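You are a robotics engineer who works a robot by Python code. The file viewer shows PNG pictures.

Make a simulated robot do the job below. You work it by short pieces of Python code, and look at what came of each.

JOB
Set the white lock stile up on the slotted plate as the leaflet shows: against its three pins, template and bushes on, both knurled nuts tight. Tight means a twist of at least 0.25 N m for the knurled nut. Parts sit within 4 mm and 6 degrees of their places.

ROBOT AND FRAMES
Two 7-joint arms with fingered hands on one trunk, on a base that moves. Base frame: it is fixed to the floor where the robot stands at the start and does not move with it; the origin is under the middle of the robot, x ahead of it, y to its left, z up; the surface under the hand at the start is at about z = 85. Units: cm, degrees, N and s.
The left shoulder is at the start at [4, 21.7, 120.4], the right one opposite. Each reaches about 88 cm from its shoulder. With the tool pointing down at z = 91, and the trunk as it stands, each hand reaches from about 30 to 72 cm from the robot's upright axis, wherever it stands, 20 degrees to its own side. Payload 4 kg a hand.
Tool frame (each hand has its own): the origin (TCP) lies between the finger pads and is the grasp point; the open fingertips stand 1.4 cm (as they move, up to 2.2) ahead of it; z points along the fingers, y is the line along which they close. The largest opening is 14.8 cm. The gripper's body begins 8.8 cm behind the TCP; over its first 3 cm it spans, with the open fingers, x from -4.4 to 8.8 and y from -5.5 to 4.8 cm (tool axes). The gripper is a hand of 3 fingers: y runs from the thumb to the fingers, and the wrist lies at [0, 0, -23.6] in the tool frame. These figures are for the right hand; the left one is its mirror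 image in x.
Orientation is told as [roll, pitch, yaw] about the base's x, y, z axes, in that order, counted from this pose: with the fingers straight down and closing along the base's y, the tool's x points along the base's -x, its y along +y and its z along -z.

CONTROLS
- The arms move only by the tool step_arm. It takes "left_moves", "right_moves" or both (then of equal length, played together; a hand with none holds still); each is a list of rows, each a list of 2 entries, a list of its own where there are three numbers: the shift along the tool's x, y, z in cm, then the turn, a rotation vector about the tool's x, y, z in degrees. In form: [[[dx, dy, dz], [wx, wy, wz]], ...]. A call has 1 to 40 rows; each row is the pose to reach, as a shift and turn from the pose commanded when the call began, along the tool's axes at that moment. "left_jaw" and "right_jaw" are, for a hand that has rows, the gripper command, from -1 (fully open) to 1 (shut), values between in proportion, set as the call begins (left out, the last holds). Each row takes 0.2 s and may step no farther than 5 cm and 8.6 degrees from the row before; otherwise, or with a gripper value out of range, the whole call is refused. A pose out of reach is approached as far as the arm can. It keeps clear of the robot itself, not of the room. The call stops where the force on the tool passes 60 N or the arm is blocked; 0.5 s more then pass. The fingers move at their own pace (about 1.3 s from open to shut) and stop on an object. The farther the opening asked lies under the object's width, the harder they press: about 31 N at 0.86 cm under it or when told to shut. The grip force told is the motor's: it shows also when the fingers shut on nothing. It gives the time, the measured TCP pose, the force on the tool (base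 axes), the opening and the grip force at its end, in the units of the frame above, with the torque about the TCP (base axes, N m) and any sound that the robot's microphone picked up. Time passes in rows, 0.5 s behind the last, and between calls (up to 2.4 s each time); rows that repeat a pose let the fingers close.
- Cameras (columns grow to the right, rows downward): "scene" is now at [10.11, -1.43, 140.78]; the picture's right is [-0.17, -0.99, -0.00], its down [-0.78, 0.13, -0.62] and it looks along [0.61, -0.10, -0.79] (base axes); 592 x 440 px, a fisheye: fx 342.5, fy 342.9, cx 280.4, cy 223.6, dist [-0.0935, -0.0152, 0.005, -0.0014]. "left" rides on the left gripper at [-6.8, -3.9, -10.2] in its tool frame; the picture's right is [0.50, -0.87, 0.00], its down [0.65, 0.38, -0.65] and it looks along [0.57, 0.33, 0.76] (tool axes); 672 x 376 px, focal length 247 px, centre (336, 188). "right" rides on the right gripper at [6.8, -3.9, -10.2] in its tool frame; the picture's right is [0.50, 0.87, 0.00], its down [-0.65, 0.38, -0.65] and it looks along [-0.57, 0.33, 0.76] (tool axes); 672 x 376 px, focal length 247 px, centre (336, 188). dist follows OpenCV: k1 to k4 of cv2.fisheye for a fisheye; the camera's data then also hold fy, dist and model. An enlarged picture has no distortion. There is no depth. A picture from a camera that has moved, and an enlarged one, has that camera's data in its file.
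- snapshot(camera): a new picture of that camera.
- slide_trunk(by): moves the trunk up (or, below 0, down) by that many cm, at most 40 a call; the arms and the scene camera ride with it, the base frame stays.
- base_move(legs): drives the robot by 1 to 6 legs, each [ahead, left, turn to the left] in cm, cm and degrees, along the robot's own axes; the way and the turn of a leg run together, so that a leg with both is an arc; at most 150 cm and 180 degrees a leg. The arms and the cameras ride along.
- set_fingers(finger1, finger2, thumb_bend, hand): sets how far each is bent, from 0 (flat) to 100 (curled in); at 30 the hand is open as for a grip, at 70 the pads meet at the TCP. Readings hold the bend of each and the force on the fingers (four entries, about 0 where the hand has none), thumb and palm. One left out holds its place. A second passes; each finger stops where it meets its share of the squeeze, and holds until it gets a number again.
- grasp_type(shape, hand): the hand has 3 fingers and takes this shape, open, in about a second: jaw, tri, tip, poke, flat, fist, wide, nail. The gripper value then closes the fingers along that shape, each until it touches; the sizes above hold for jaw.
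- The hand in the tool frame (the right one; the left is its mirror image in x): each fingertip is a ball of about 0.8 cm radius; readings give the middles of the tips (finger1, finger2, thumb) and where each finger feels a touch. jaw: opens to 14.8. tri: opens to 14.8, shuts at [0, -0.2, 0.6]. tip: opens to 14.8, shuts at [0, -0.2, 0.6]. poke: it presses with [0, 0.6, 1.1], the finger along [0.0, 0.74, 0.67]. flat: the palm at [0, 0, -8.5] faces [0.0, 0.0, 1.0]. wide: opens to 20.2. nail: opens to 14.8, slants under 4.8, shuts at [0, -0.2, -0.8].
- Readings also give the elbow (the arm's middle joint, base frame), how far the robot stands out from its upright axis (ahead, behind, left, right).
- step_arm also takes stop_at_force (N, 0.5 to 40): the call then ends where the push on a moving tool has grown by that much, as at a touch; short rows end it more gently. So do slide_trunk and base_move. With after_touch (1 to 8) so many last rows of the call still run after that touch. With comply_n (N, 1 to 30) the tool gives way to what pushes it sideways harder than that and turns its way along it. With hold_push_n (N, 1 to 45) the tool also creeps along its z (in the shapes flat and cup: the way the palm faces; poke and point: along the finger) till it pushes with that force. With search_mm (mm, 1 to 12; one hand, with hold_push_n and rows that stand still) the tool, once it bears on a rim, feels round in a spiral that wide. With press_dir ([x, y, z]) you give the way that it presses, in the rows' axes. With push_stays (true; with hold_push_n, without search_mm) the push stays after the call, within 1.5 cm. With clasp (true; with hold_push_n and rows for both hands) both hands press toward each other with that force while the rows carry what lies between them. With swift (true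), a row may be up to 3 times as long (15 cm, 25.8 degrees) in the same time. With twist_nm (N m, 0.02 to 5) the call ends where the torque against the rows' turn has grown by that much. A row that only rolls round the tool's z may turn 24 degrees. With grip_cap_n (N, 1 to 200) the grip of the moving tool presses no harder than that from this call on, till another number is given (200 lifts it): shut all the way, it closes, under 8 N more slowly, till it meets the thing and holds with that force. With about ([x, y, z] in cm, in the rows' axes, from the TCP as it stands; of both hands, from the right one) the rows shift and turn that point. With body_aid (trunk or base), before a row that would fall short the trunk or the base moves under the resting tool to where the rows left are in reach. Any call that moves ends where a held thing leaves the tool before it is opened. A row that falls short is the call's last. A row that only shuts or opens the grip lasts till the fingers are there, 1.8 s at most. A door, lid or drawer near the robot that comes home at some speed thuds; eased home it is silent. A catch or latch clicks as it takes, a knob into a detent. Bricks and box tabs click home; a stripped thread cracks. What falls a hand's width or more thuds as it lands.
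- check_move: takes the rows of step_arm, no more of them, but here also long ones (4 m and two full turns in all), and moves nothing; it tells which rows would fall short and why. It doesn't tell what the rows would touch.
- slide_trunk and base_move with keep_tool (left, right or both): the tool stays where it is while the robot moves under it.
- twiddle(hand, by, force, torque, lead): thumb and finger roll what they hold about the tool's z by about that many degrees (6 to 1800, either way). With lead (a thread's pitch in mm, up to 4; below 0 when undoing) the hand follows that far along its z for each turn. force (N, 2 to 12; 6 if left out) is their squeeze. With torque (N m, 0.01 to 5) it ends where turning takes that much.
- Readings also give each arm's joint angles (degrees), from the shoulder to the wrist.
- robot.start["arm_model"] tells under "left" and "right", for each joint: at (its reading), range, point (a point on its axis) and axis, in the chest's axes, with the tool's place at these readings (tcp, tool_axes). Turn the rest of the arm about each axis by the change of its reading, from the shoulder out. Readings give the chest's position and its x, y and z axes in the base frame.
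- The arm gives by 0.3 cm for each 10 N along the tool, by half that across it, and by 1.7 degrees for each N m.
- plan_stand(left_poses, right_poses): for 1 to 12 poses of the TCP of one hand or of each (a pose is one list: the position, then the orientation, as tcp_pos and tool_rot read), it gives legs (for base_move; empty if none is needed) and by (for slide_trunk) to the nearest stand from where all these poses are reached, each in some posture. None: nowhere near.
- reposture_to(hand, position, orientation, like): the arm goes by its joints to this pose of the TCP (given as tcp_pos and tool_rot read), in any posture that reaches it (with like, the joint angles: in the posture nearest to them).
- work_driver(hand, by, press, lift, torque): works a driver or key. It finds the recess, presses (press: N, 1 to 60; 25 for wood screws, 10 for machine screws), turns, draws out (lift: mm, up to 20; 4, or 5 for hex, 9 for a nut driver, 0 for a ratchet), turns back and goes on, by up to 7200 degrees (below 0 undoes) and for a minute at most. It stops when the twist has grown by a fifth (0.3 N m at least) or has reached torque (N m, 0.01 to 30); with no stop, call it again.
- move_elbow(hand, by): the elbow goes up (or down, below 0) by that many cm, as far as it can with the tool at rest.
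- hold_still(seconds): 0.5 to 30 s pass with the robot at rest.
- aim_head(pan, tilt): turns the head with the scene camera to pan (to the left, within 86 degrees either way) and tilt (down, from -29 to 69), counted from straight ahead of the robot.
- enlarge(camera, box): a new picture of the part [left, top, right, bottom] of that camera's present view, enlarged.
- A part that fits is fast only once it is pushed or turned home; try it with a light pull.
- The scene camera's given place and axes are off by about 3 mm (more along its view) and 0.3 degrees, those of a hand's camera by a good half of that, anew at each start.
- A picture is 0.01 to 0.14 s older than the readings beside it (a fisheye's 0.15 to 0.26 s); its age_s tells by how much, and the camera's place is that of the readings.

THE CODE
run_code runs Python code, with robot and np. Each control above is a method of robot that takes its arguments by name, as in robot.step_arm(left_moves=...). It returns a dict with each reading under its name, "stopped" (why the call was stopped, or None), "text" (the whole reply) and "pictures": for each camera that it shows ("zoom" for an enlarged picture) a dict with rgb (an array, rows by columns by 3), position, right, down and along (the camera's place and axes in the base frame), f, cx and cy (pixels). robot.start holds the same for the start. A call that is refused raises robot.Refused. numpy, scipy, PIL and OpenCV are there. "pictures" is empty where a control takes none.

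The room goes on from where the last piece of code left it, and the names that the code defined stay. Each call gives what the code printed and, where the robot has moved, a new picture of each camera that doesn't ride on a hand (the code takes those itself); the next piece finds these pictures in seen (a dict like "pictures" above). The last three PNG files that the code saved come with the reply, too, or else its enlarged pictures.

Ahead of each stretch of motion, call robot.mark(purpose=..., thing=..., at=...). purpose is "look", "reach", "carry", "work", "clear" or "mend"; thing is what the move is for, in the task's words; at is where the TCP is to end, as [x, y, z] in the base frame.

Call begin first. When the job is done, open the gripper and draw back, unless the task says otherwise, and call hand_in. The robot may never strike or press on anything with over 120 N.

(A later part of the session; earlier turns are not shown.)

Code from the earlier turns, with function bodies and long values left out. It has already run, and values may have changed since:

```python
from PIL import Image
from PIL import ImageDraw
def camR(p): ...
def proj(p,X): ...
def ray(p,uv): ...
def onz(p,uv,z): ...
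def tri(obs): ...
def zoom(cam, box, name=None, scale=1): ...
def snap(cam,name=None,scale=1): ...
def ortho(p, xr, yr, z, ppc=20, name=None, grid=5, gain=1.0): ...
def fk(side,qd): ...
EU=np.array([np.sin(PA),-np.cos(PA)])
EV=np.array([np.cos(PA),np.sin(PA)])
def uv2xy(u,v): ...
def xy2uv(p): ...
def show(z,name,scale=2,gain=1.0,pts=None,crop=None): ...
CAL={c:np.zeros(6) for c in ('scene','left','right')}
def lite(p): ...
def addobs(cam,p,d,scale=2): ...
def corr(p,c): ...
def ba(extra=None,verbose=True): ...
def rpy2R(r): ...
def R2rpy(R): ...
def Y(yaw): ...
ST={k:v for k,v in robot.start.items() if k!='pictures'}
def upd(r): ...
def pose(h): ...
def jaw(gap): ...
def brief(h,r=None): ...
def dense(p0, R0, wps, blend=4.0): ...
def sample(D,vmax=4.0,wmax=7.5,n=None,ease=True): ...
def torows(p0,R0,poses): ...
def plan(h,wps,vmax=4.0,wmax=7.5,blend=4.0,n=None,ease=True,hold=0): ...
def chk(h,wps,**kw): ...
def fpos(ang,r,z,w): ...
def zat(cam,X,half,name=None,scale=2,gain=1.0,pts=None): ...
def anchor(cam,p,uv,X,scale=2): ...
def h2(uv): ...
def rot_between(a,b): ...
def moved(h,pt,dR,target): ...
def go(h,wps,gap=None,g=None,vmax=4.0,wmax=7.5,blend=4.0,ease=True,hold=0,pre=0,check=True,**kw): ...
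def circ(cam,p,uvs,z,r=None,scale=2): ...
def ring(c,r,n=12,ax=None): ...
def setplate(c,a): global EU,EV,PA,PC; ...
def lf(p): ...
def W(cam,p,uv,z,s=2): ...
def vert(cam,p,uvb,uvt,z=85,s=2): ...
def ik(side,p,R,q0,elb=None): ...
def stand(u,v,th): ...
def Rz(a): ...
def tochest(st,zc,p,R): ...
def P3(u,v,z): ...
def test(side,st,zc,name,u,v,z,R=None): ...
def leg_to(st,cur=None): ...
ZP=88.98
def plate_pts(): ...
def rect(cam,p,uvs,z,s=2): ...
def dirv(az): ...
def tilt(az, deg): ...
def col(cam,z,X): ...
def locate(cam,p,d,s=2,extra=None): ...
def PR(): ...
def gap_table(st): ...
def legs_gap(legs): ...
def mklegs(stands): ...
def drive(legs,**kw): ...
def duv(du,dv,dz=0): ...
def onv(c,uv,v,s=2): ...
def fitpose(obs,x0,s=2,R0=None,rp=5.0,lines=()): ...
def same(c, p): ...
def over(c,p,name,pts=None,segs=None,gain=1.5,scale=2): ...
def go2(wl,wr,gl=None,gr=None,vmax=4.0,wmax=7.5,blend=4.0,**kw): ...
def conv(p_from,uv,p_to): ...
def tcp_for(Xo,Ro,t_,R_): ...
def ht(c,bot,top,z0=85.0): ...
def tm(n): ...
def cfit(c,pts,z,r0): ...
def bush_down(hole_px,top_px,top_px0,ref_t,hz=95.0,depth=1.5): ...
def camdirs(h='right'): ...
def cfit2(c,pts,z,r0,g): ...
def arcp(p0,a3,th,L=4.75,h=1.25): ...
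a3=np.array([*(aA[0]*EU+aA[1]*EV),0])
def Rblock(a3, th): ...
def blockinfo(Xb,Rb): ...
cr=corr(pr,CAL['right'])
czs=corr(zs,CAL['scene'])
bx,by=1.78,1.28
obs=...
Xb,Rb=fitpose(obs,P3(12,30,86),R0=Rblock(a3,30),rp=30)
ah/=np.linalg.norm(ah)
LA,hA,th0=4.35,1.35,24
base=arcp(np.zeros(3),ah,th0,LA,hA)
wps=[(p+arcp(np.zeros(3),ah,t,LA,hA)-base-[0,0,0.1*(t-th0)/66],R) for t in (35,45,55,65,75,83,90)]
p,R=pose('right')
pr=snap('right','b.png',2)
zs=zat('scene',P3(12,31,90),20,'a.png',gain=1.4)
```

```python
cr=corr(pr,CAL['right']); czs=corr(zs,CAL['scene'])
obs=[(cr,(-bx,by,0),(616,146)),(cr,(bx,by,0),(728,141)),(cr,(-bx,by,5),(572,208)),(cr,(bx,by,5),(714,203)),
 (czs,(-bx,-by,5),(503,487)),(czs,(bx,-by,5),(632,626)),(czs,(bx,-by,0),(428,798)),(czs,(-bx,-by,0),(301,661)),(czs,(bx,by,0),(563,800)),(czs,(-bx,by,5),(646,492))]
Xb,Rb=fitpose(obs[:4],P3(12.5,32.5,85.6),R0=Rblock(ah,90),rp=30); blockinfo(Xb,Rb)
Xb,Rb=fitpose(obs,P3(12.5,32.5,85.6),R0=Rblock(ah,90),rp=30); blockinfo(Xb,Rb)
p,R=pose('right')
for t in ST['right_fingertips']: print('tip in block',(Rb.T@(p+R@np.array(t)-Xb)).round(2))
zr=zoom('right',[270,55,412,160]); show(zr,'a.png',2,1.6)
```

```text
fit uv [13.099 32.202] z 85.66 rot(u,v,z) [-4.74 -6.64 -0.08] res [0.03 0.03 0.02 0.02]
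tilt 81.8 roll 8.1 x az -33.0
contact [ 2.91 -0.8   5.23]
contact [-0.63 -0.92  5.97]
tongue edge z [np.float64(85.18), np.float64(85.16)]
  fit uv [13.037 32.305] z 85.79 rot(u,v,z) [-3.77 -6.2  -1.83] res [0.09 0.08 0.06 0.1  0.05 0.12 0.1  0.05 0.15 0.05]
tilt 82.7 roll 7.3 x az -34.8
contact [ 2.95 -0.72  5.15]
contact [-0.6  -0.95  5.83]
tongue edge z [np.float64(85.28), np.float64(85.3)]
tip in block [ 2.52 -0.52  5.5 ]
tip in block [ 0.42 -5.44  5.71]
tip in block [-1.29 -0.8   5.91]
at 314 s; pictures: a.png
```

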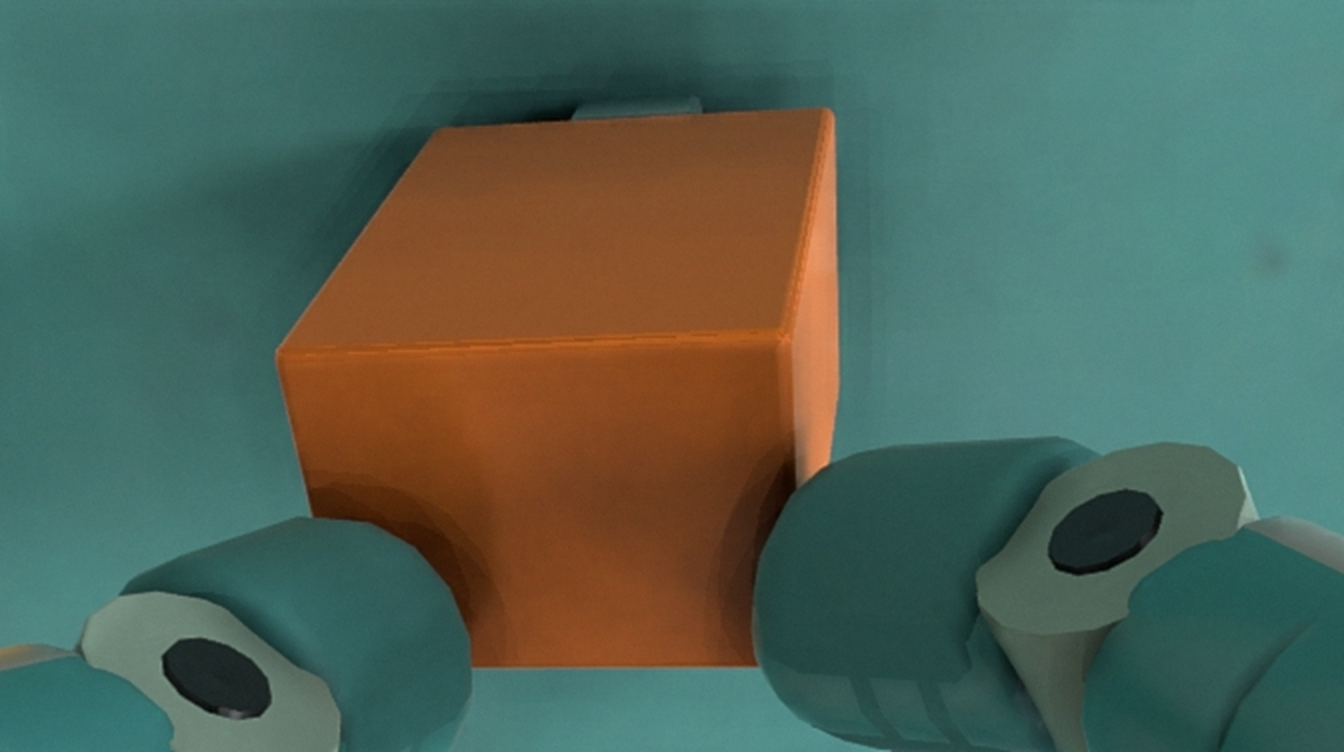

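```python
xh=Rb[:,0].copy(); xh[2]=0; xh/=np.linalg.norm(xh)
Cb=Xb+Rb@np.array([0,0,-0.55]); Cb[2]=85
robot.mark(purpose="mend", thing="orange heel block", at=[round(Cb[0],1),round(Cb[1],1),89.9])
r=go('right',[(p+0.6*xh+[0,0,0.45],R),(p+0.7*xh+[0,0,0.9],R)],vmax=0.2,blend=0.1,ease=False,grip_cap_n=200)
RA2=Y(99.3)
r=go('right',[(np.array([Cb[0],Cb[1],93.0])+0.2*xh,RA2)],gap=5.6,vmax=1.0,wmax=6)
pr=snap('right','b.png',2)
zs=zat('scene',P3(12.5,32,89),20,'a.png',gain=1.4)
```

```text
right t 316.4 pos [86.35, -21.99, 92.86] rot [0.0, 0.0, 125.4] F [-0.5, -0.8, 0.7] T [0.0, 0.01, 0.01] gap 2.06 grip 0.1 stopped None
   tips [[2.17, 0.5, 0.45], [-2.91, 1.66, 0.61], [0.02, -2.32, 0.6]] ff [0.0, 0.0, 0.0, 0.1, 0.0, 0.0] q [84.9, 98.0, -99.1, 48.3, -108.7, 95.6, -21.8]
   > right joints allow a turn about the tool's z of: [190.0, -150.0]
   > stops so far: 1
right t 318.7 pos [88.46, -22.53, 93.15] rot [0.2, 0.0, 99.4] F [-0.3, 0.0, 1.2] T [0.01, 0.0, 0.0] gap 5.59 grip 0.1 stopped None
   tips [[3.12, 1.69, 0.65], [-3.02, 1.82, 0.62], [0.03, -3.55, 0.65]] ff [0.0, 0.0, 0.1, 0.0, 0.0, 0.0] q [83.0, 93.4, -100.2, 35.1, -104.7, 96.6, -5.0]
   > right joints allow a turn about the tool's z of: [170.0, -160.0]
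   > stops so far: 1
at 319 s; pictures: scene, b.png, a.png
```

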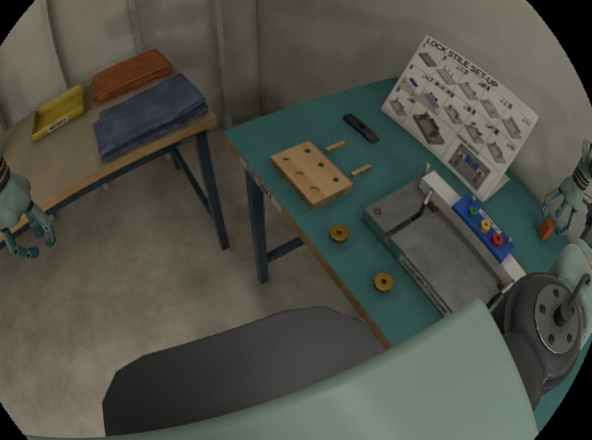

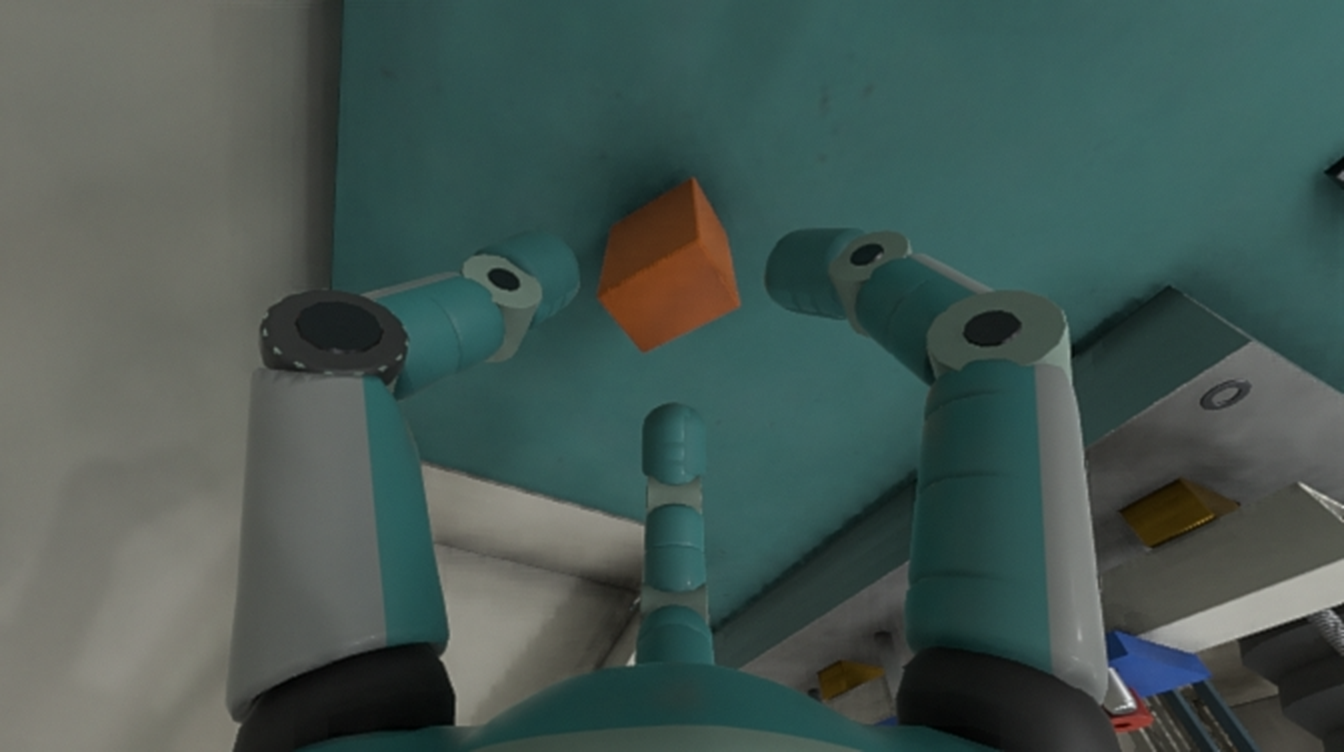

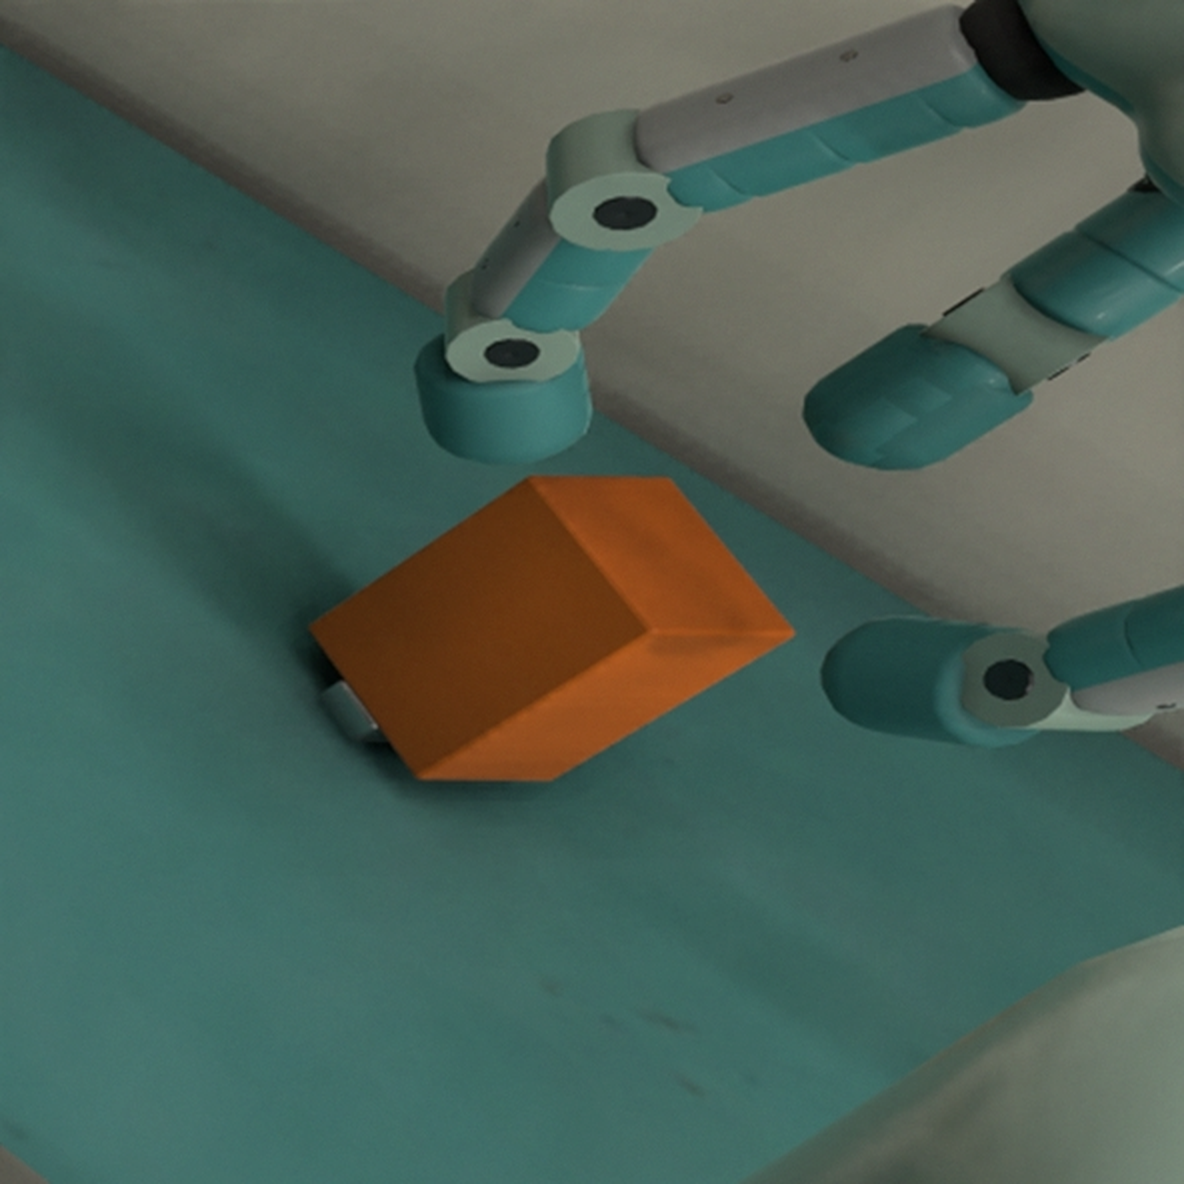

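```python
cr=corr(pr,CAL['right'])
obs=[(cr,(-bx,by,5),(598,295)),(cr,(bx,by,5),(697,238)),(cr,(bx,-by,5),(741,304)),(cr,(-bx,-by,5),(645,352)),(cr,(bx,by,0),(694,178))]
Xb,Rb=fitpose(obs,P3(13,32.3,85.6),R0=Rblock(ah,90),rp=2)
top=Xb+Rb@np.array([0,0,5]); xh=Rb[:,0].copy(); xh[2]=0; xh/=np.linalg.norm(xh); phx=np.degrees(np.arctan2(xh[:2]@EV,xh[:2]@EU)); print(xy2uv(top),top[2],phx)
c=np.mean([W('right',pr,uv,90.6)[:2] for uv in [(598,295),(697,238),(741,304),(645,352)]],0); print(c)
RA2=Y(phx+120+13.31); tg=P3(*c,89.9)+0.3*xh
r=go('right',[(tg+[0,0,2.2],RA2),(tg,RA2)],gap=5.0,vmax=0.9,blend=0.5,stop_at_force=3)
r=go('right',[],gap=2.1,pre=3)
pr=snap('right','b.png',2)
zs=zat('scene',P3(12.5,32,89),20,'a.png',gain=1.4)
```

```text
fit uv [12.987 32.037] z 85.27 rot(u,v,z) [-1.13  0.5   1.27] res [0.02 0.03 0.03 0.   0.01]
[13.029 32.136] 90.26658575728044 -31.62592474866554
[13.223 32.222]
right t 321.1 pos [88.24, -22.44, 89.87] rot [-0.2, -0.2, 101.6] F [-0.6, -0.5, -0.5] T [0.04, -0.01, -0.02] gap 4.88 grip 0.1 stopped None
   tips [[2.95, 1.63, 0.65], [-2.79, 1.58, 0.56], [-0.01, -3.19, 0.56]] ff [0.0, 0.0, 0.0, 0.0, 0.0, 0.0] q [78.9, 92.4, -108.1, 35.5, -90.6, 87.4, -4.5]
   > right joints allow a turn about the tool's z of: [170.0, -160.0]
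   > stops so far: 1
right t 322.9 pos [88.26, -22.47, 89.84] rot [-0.2, -0.2, 101.6] F [0.0, -0.2, 0.1] T [0.02, -0.01, 0.03] gap 2.53 grip 16.9 stopped None
   tips [[1.5, 0.81, 0.4], [-1.58, 1.21, 0.57], [-0.07, -1.98, 0.59]] ff [10.5, 16.7, 0.1, 0.0, 16.2, 0.0] q [78.9, 92.5, -108.2, 35.7, -90.6, 87.3, -4.3]
   > right_mean force: [0.36, 0.0, -0.21]
   > right_touch: [[1.03, 0.47, 0.39], [-1.42, 0.85, 0.51], [-0.14, -1.61, 0.64]]
   > right joints allow a turn about the tool's z of: [170.0, -160.0]
   > stops so far: 1
at 323 s; pictures: scene, b.png, a.png
```

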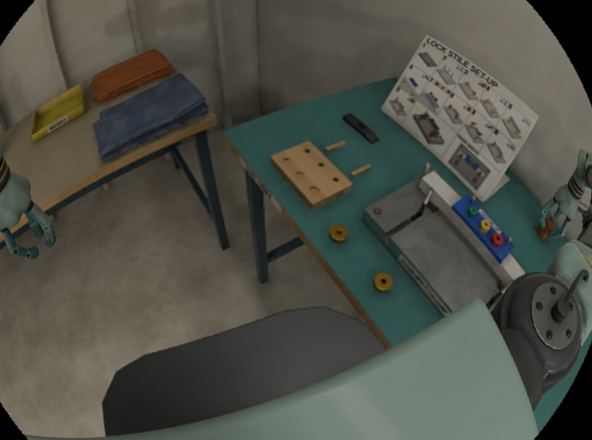

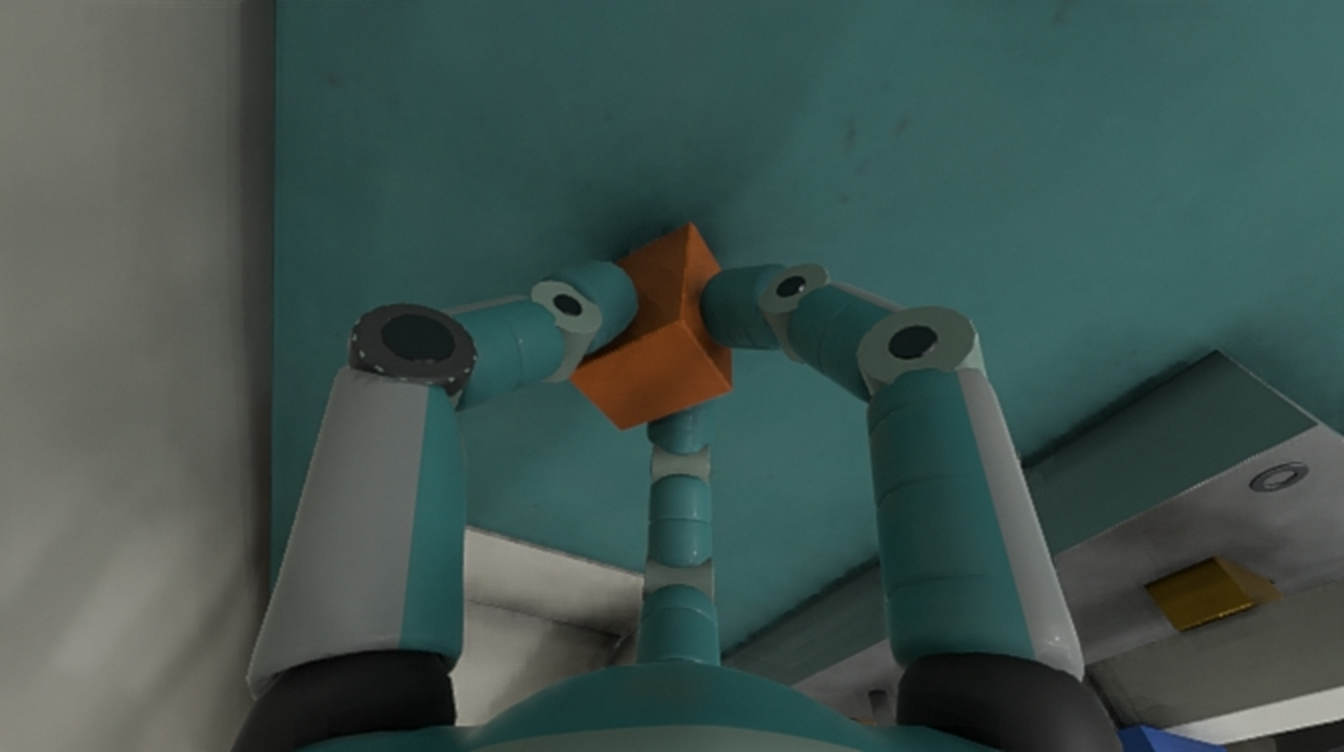

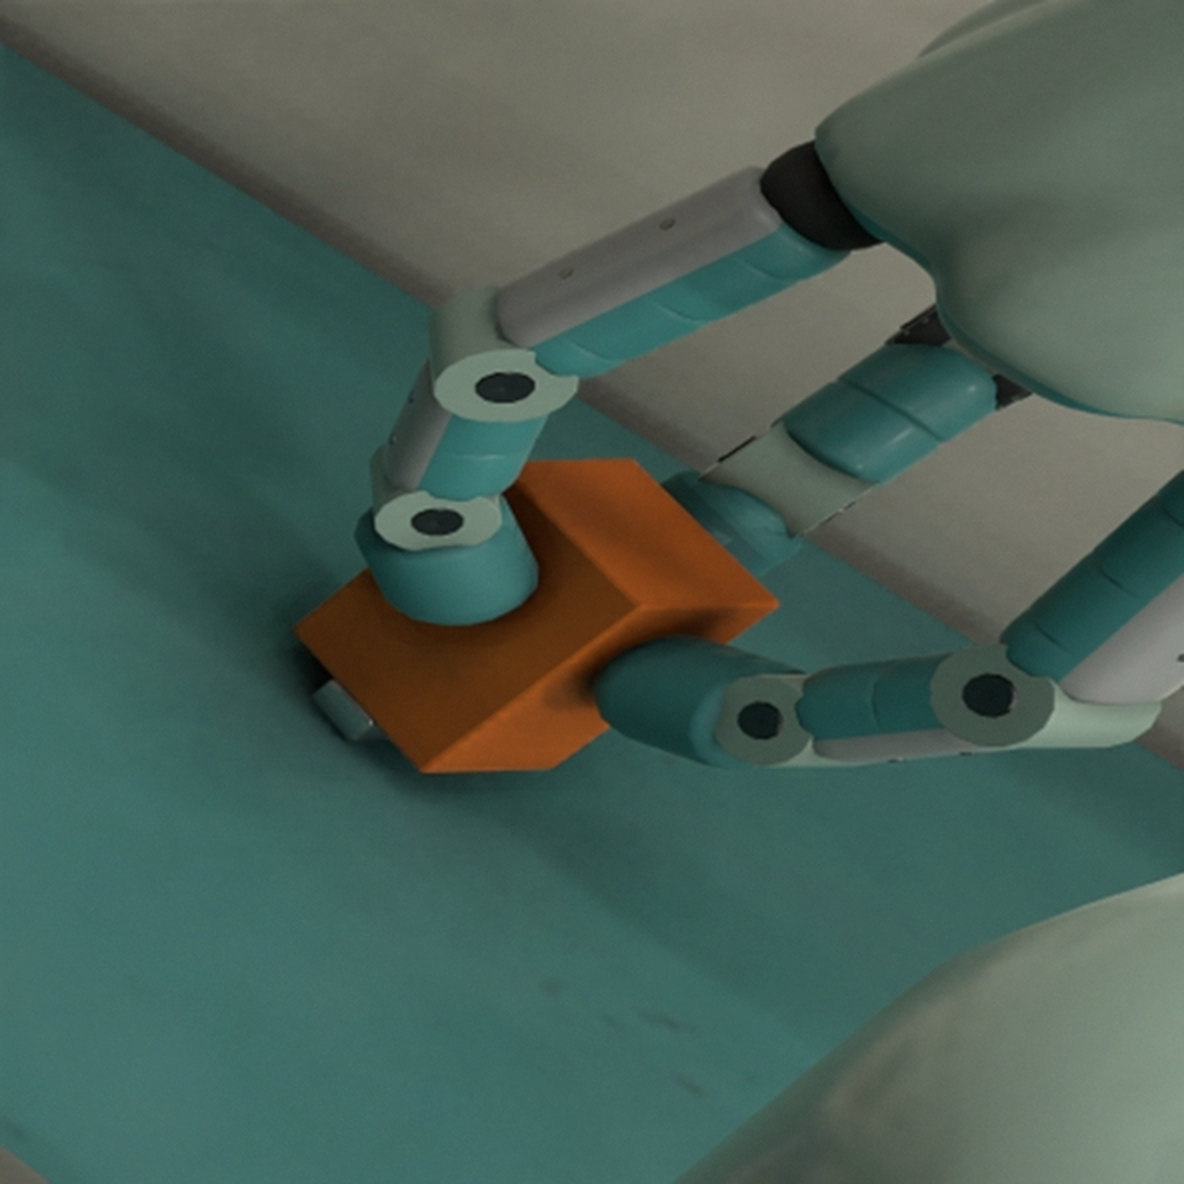

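```python
cr=corr(pr,CAL['right'])
obs=[(cr,(-bx,by,5),(569,376)),(cr,(bx,by,5),(682,318)),(cr,(bx,-by,5),(733,388)),(cr,(-bx,-by,5),(622,430)),(cr,(bx,by,0),(691,222))]
Xb,Rb=fitpose(obs,P3(13,32.3,85.6),R0=Rblock(ah,90),rp=10)
p,R=pose('right'); B_t=R.T@(Xb-p); B_R=R.T@Rb; print(B_t)
zL=zoom('scene',[445,140,505,200]); show(zL,'a.png',2,1.6)
```

```text
fit uv [12.871 31.991] z 85.47 rot(u,v,z) [-1.96 -3.48  3.28] res [0.08 0.04 0.01 0.06 0.02]
[-0.319  0.043  4.368]
at 323 s; pictures: a.png
```

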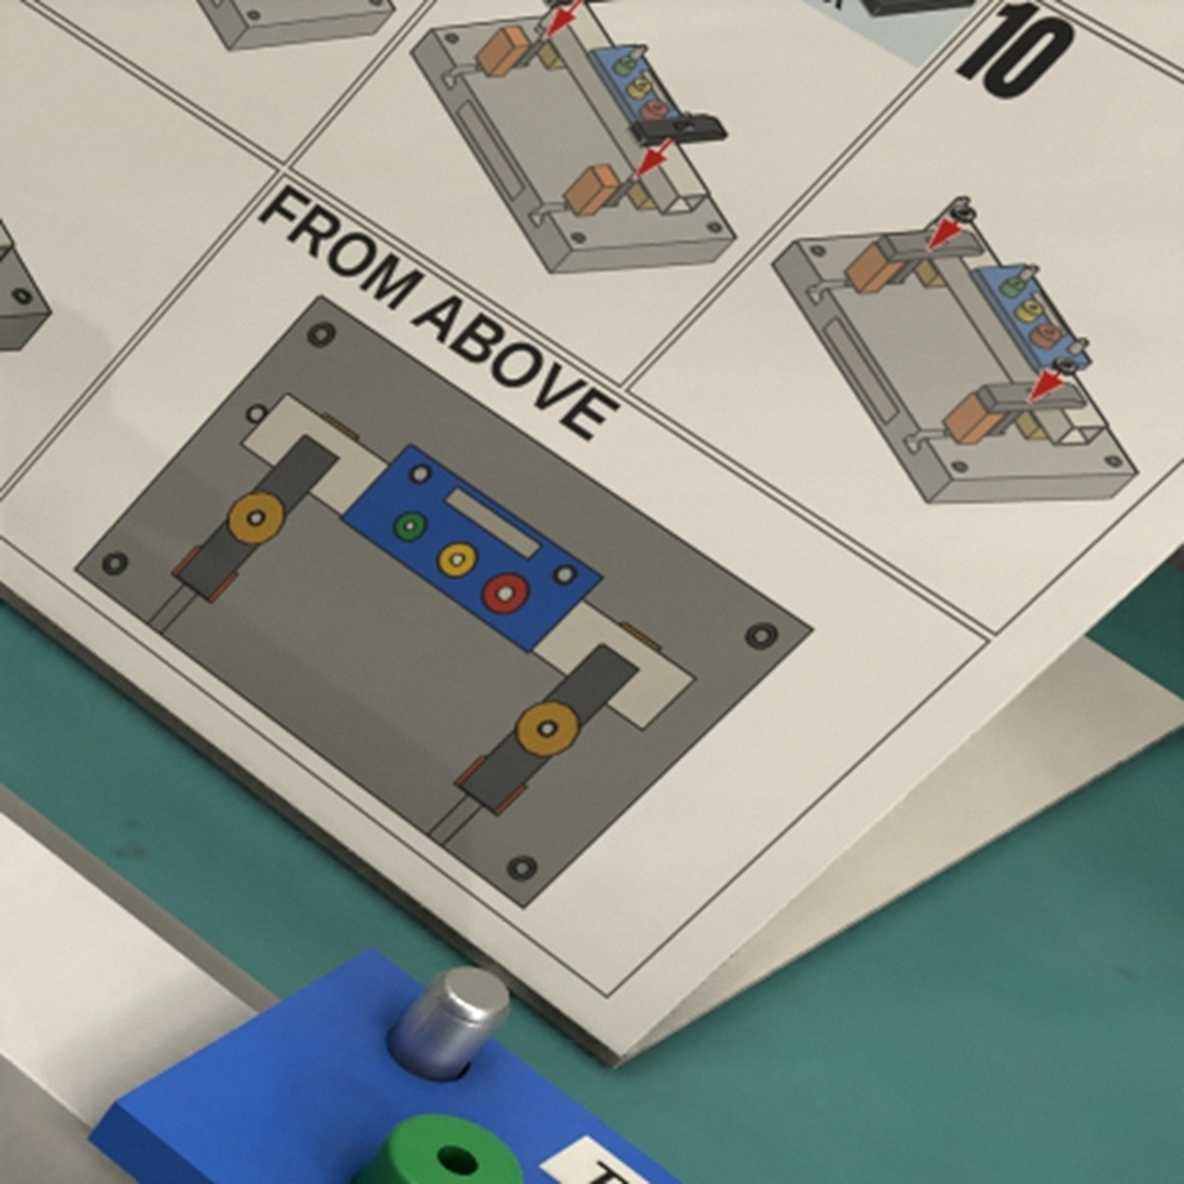

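```python
import cv2
acc=np.mean([zoom('scene',[445,140,505,200])['rgb'].astype(float) for _ in range(6)],0)
src=np.float32([(321,334),(761,636),(521,868),(115,563),(319,295),(813,629),(524,908),(76,569)])/2-0.25
dstuv=np.float32([(-18,10),(18,10),(18,-10),(-18,-10),(-20,12),(20,12),(20,-12),(-20,-12)])
S=32; dst=np.float32([((u+21)*S,(13-v)*S) for u,v in dstuv])
Hm,_=cv2.findHomography(src,dst)
im=cv2.warpPerspective(np.clip(acc*1.9,0,255).astype(np.uint8),Hm,(42*S,26*S),flags=cv2.INTER_CUBIC)
I=Image.fromarray(im); d=ImageDraw.Draw(I)
for v in range(-12,13,1):
    for u0 in (-15.5,-10,9.5,15): d.line([((u0+21)*S,(13-v)*S),((u0+21.5)*S,(13-v)*S)],fill=(255,0,0))
    d.text((3,(13-v)*S-5),str(v),fill=(255,0,0))
I.save('a.png')
```

```text
at 323 s; pictures: a.png
```

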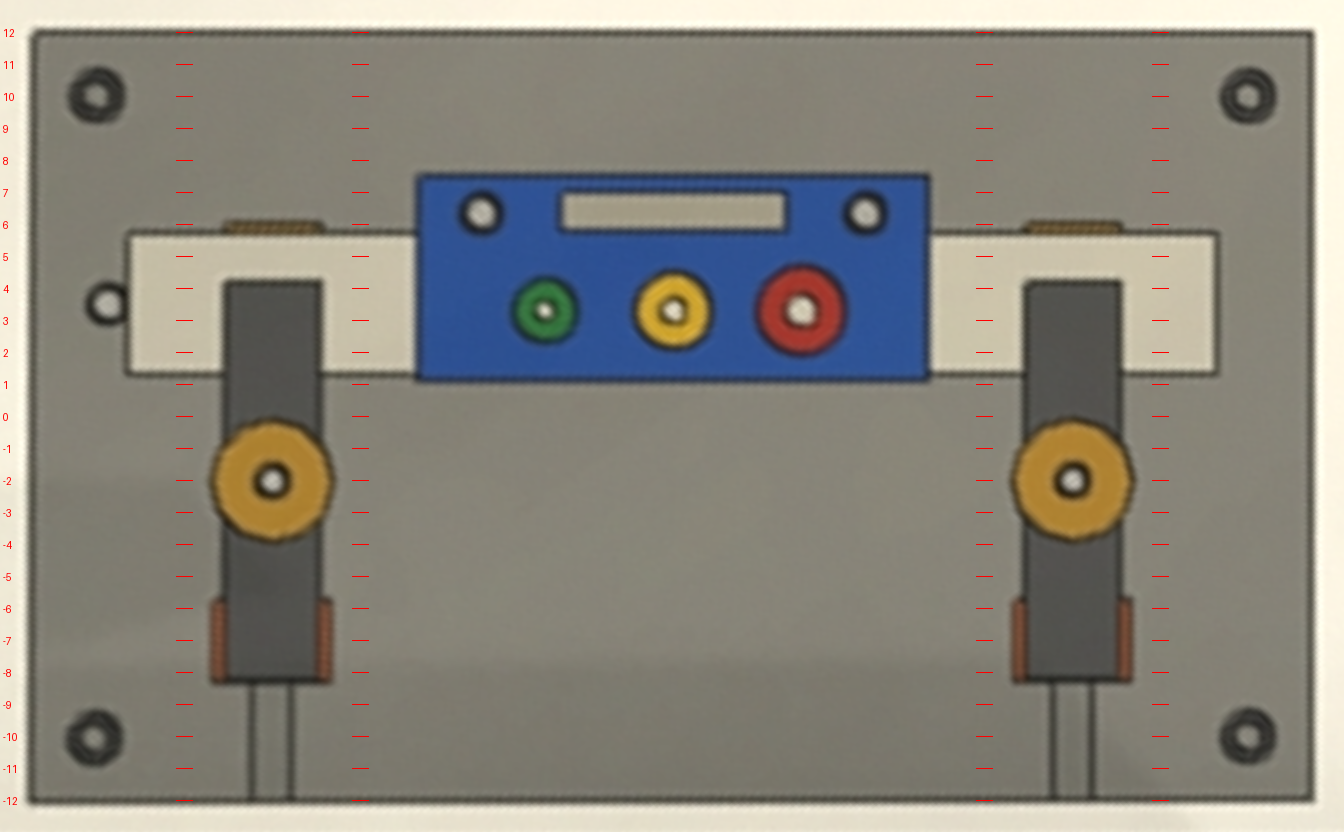

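```python
p,R=pose('right')
wf=tcp_for(P3(-12.52,-7.05,ZP+1.3),PR(),B_t,B_R)
robot.mark(purpose="carry", thing="orange heel block", at=(wf[0]-[0,0,1.3]).round(1).tolist())
w1=tcp_for(P3(9,24,97),Rz(-24)@PR(),B_t,B_R)
w2=tcp_for(P3(2,12,99.5),Rz(-14)@PR(),B_t,B_R)
w3=tcp_for(P3(-8,-4,99.5),Rz(-3)@PR(),B_t,B_R)
w4=tcp_for(P3(-12.3,-7.6,97),PR(),B_t,B_R)
r=go('right',[(p+[-0.5,0,3],R),w1,w2,w3,w4,wf],vmax=3.0,blend=3)
pr=snap('right','b.png',2)
zs=zat('scene',P3(-12.5,-7,92),26,'a.png',gain=1.5)
```

```text
right t 328.8 pos [44.81, -7.05, 94.43] rot [-1.8, -3.8, 131.4] F [-0.2, -0.2, -3.4] T [-0.04, 0.0, -0.01] gap 2.53 grip 16.5 stopped None
   tips [[1.38, 0.7, 0.43], [-1.7, 0.97, 0.61], [-0.07, -1.98, 0.59]] ff [3.4, 18.1, 0.0, 0.0, 18.9, 0.0] q [72.7, 85.2, -78.1, 128.1, -127.4, 99.8, 64.4]
   > right_touch: [[0.93, 0.33, 0.5], [-1.45, 0.58, 0.61], [-0.18, -1.62, 0.65]]
   > right joints allow a turn about the tool's z of: [110.0, -230.0]
   > stops so far: 1
at 329 s; pictures: scene, b.png, a.png
```

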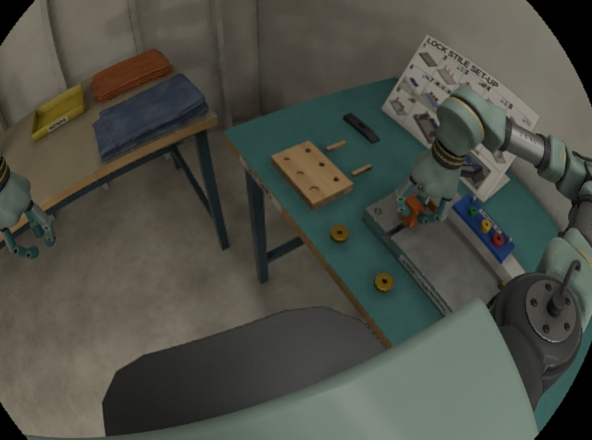

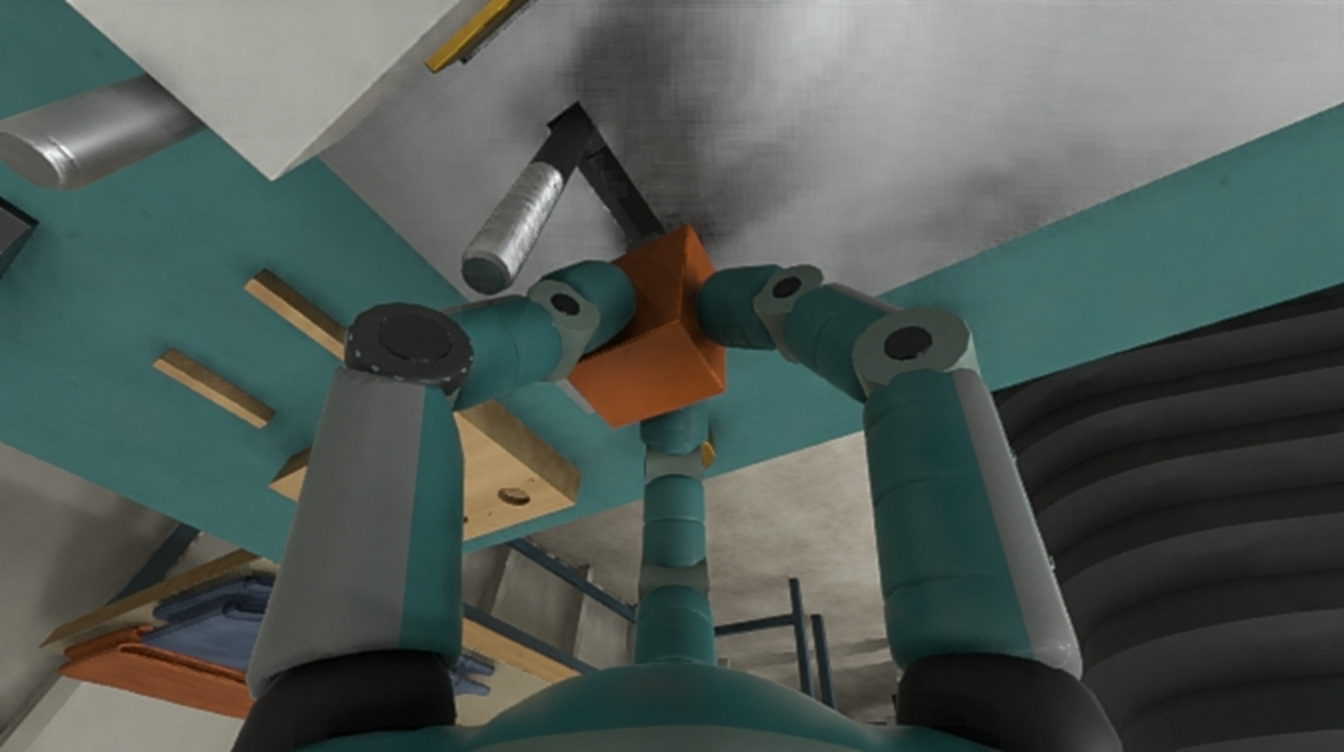

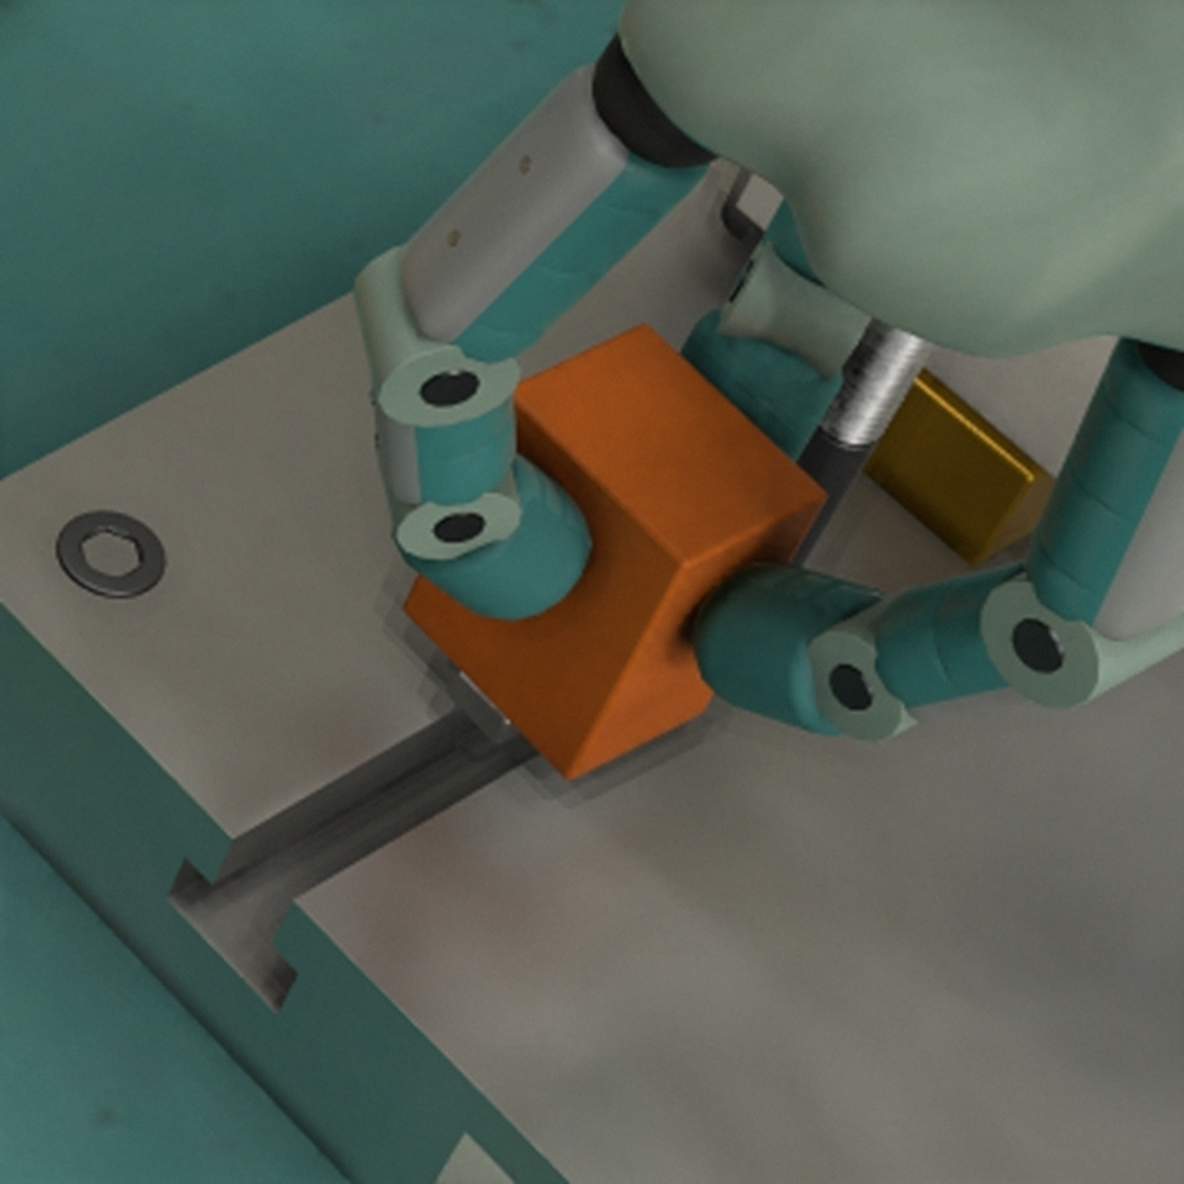

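```python
czs=locate('scene',zs,{'sNL':(110,553),'moL_L':(233,838),'moL_R':(294,900)})
cr=locate('right',pr,{'slL_L':(547,125),'slL_R':(578,101)},extra=[(P3(-17.13,1.33,94),(273,180))])
obs=[(cr,(bx,by,5),(678,318)),(cr,(bx,-by,5),(726,389)),(cr,(-bx,-by,5),(612,428)),(cr,(bx,by,0),(688,224)),(cr,(-bx,by,5),(566,374)),
 (czs,(-bx,by,5),(645,324)),(czs,(bx,by,5),(826,495)),(czs,(bx,-by,5),(686,565)),(czs,(bx,-by,0),(569,779)),(czs,(-bx,-by,0),(404,606))]
Xb,Rb=fitpose(obs,P3(-12.5,-7,90.2),rp=10)
t=Xb+Rb@np.array([0,0,-0.55]); print('tongue',xy2uv(t),t[2])
for uv in [(610,150),(662,228),(580,168),(630,243)]: print('slot edge',xy2uv(onz(cr,h2(uv),ZP)))
for uv in [(455,713),(535,752)]: print('slot edge s',xy2uv(onz(czs,h2(uv),ZP)))
```

```text
locate scene [-0.01  0.04  0.07 -0.07 -0.01  0.03] res 0.028
  locate right [-0.05 -0.06  0.1   0.13  0.05 -0.15] res 0.04
  fit uv [-12.602  -6.779] z 90.21 rot(u,v,z) [ 0.54  0.15 -2.78] res [0.08 0.07 0.07 0.09 0.21 0.04 0.06 0.08 0.06 0.07]
tongue [-12.604  -6.774] 89.65707884806503
slot edge [-11.944  -2.945]
slot edge [-11.949  -5.856]
slot edge [-13.075  -2.893]
slot edge [-13.202  -5.763]
slot edge s [-13.079  -7.684]
slot edge s [-11.943  -7.191]
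at 329 s; pictures: none, as the robot has not moved
```

```python
pn,Rn=moved('right',Xb,PR()@Rb.T,P3(-12.52,-7.0,ZP+0.85))
r=go('right',[(pn,Rn),(pn-[0,0,1.0],Rn)],vmax=0.22,wmax=1.5,blend=0.05,ease=False,stop_at_force=6)
pr=snap('right','b.png',2)
zs=zat('scene',P3(-12.5,-7,92),26,'a.png',gain=1.5)
```

```text
right t 330.8 pos [44.57, -7.26, 93.27] rot [-1.6, -3.6, 134.0] F [-0.1, 0.0, -1.9] T [-0.02, -0.03, 0.0] gap 2.57 grip 16.8 stopped None
   tips [[1.46, 0.79, 0.39], [-1.65, 1.09, 0.51], [-0.07, -1.98, 0.59]] ff [3.0, 18.5, 0.0, 0.1, 19.5, 0.0] q [70.9, 84.9, -78.9, 127.8, -127.8, 97.3, 63.1]
   > right_touch: [[0.95, 0.38, 0.5], [-1.49, 0.79, 0.53], [-0.21, -1.58, 0.63]]
   > right joints allow a turn about the tool's z of: [110.0, -230.0]
   > stops so far: 1
at 331 s; pictures: scene, b.png, a.png
```

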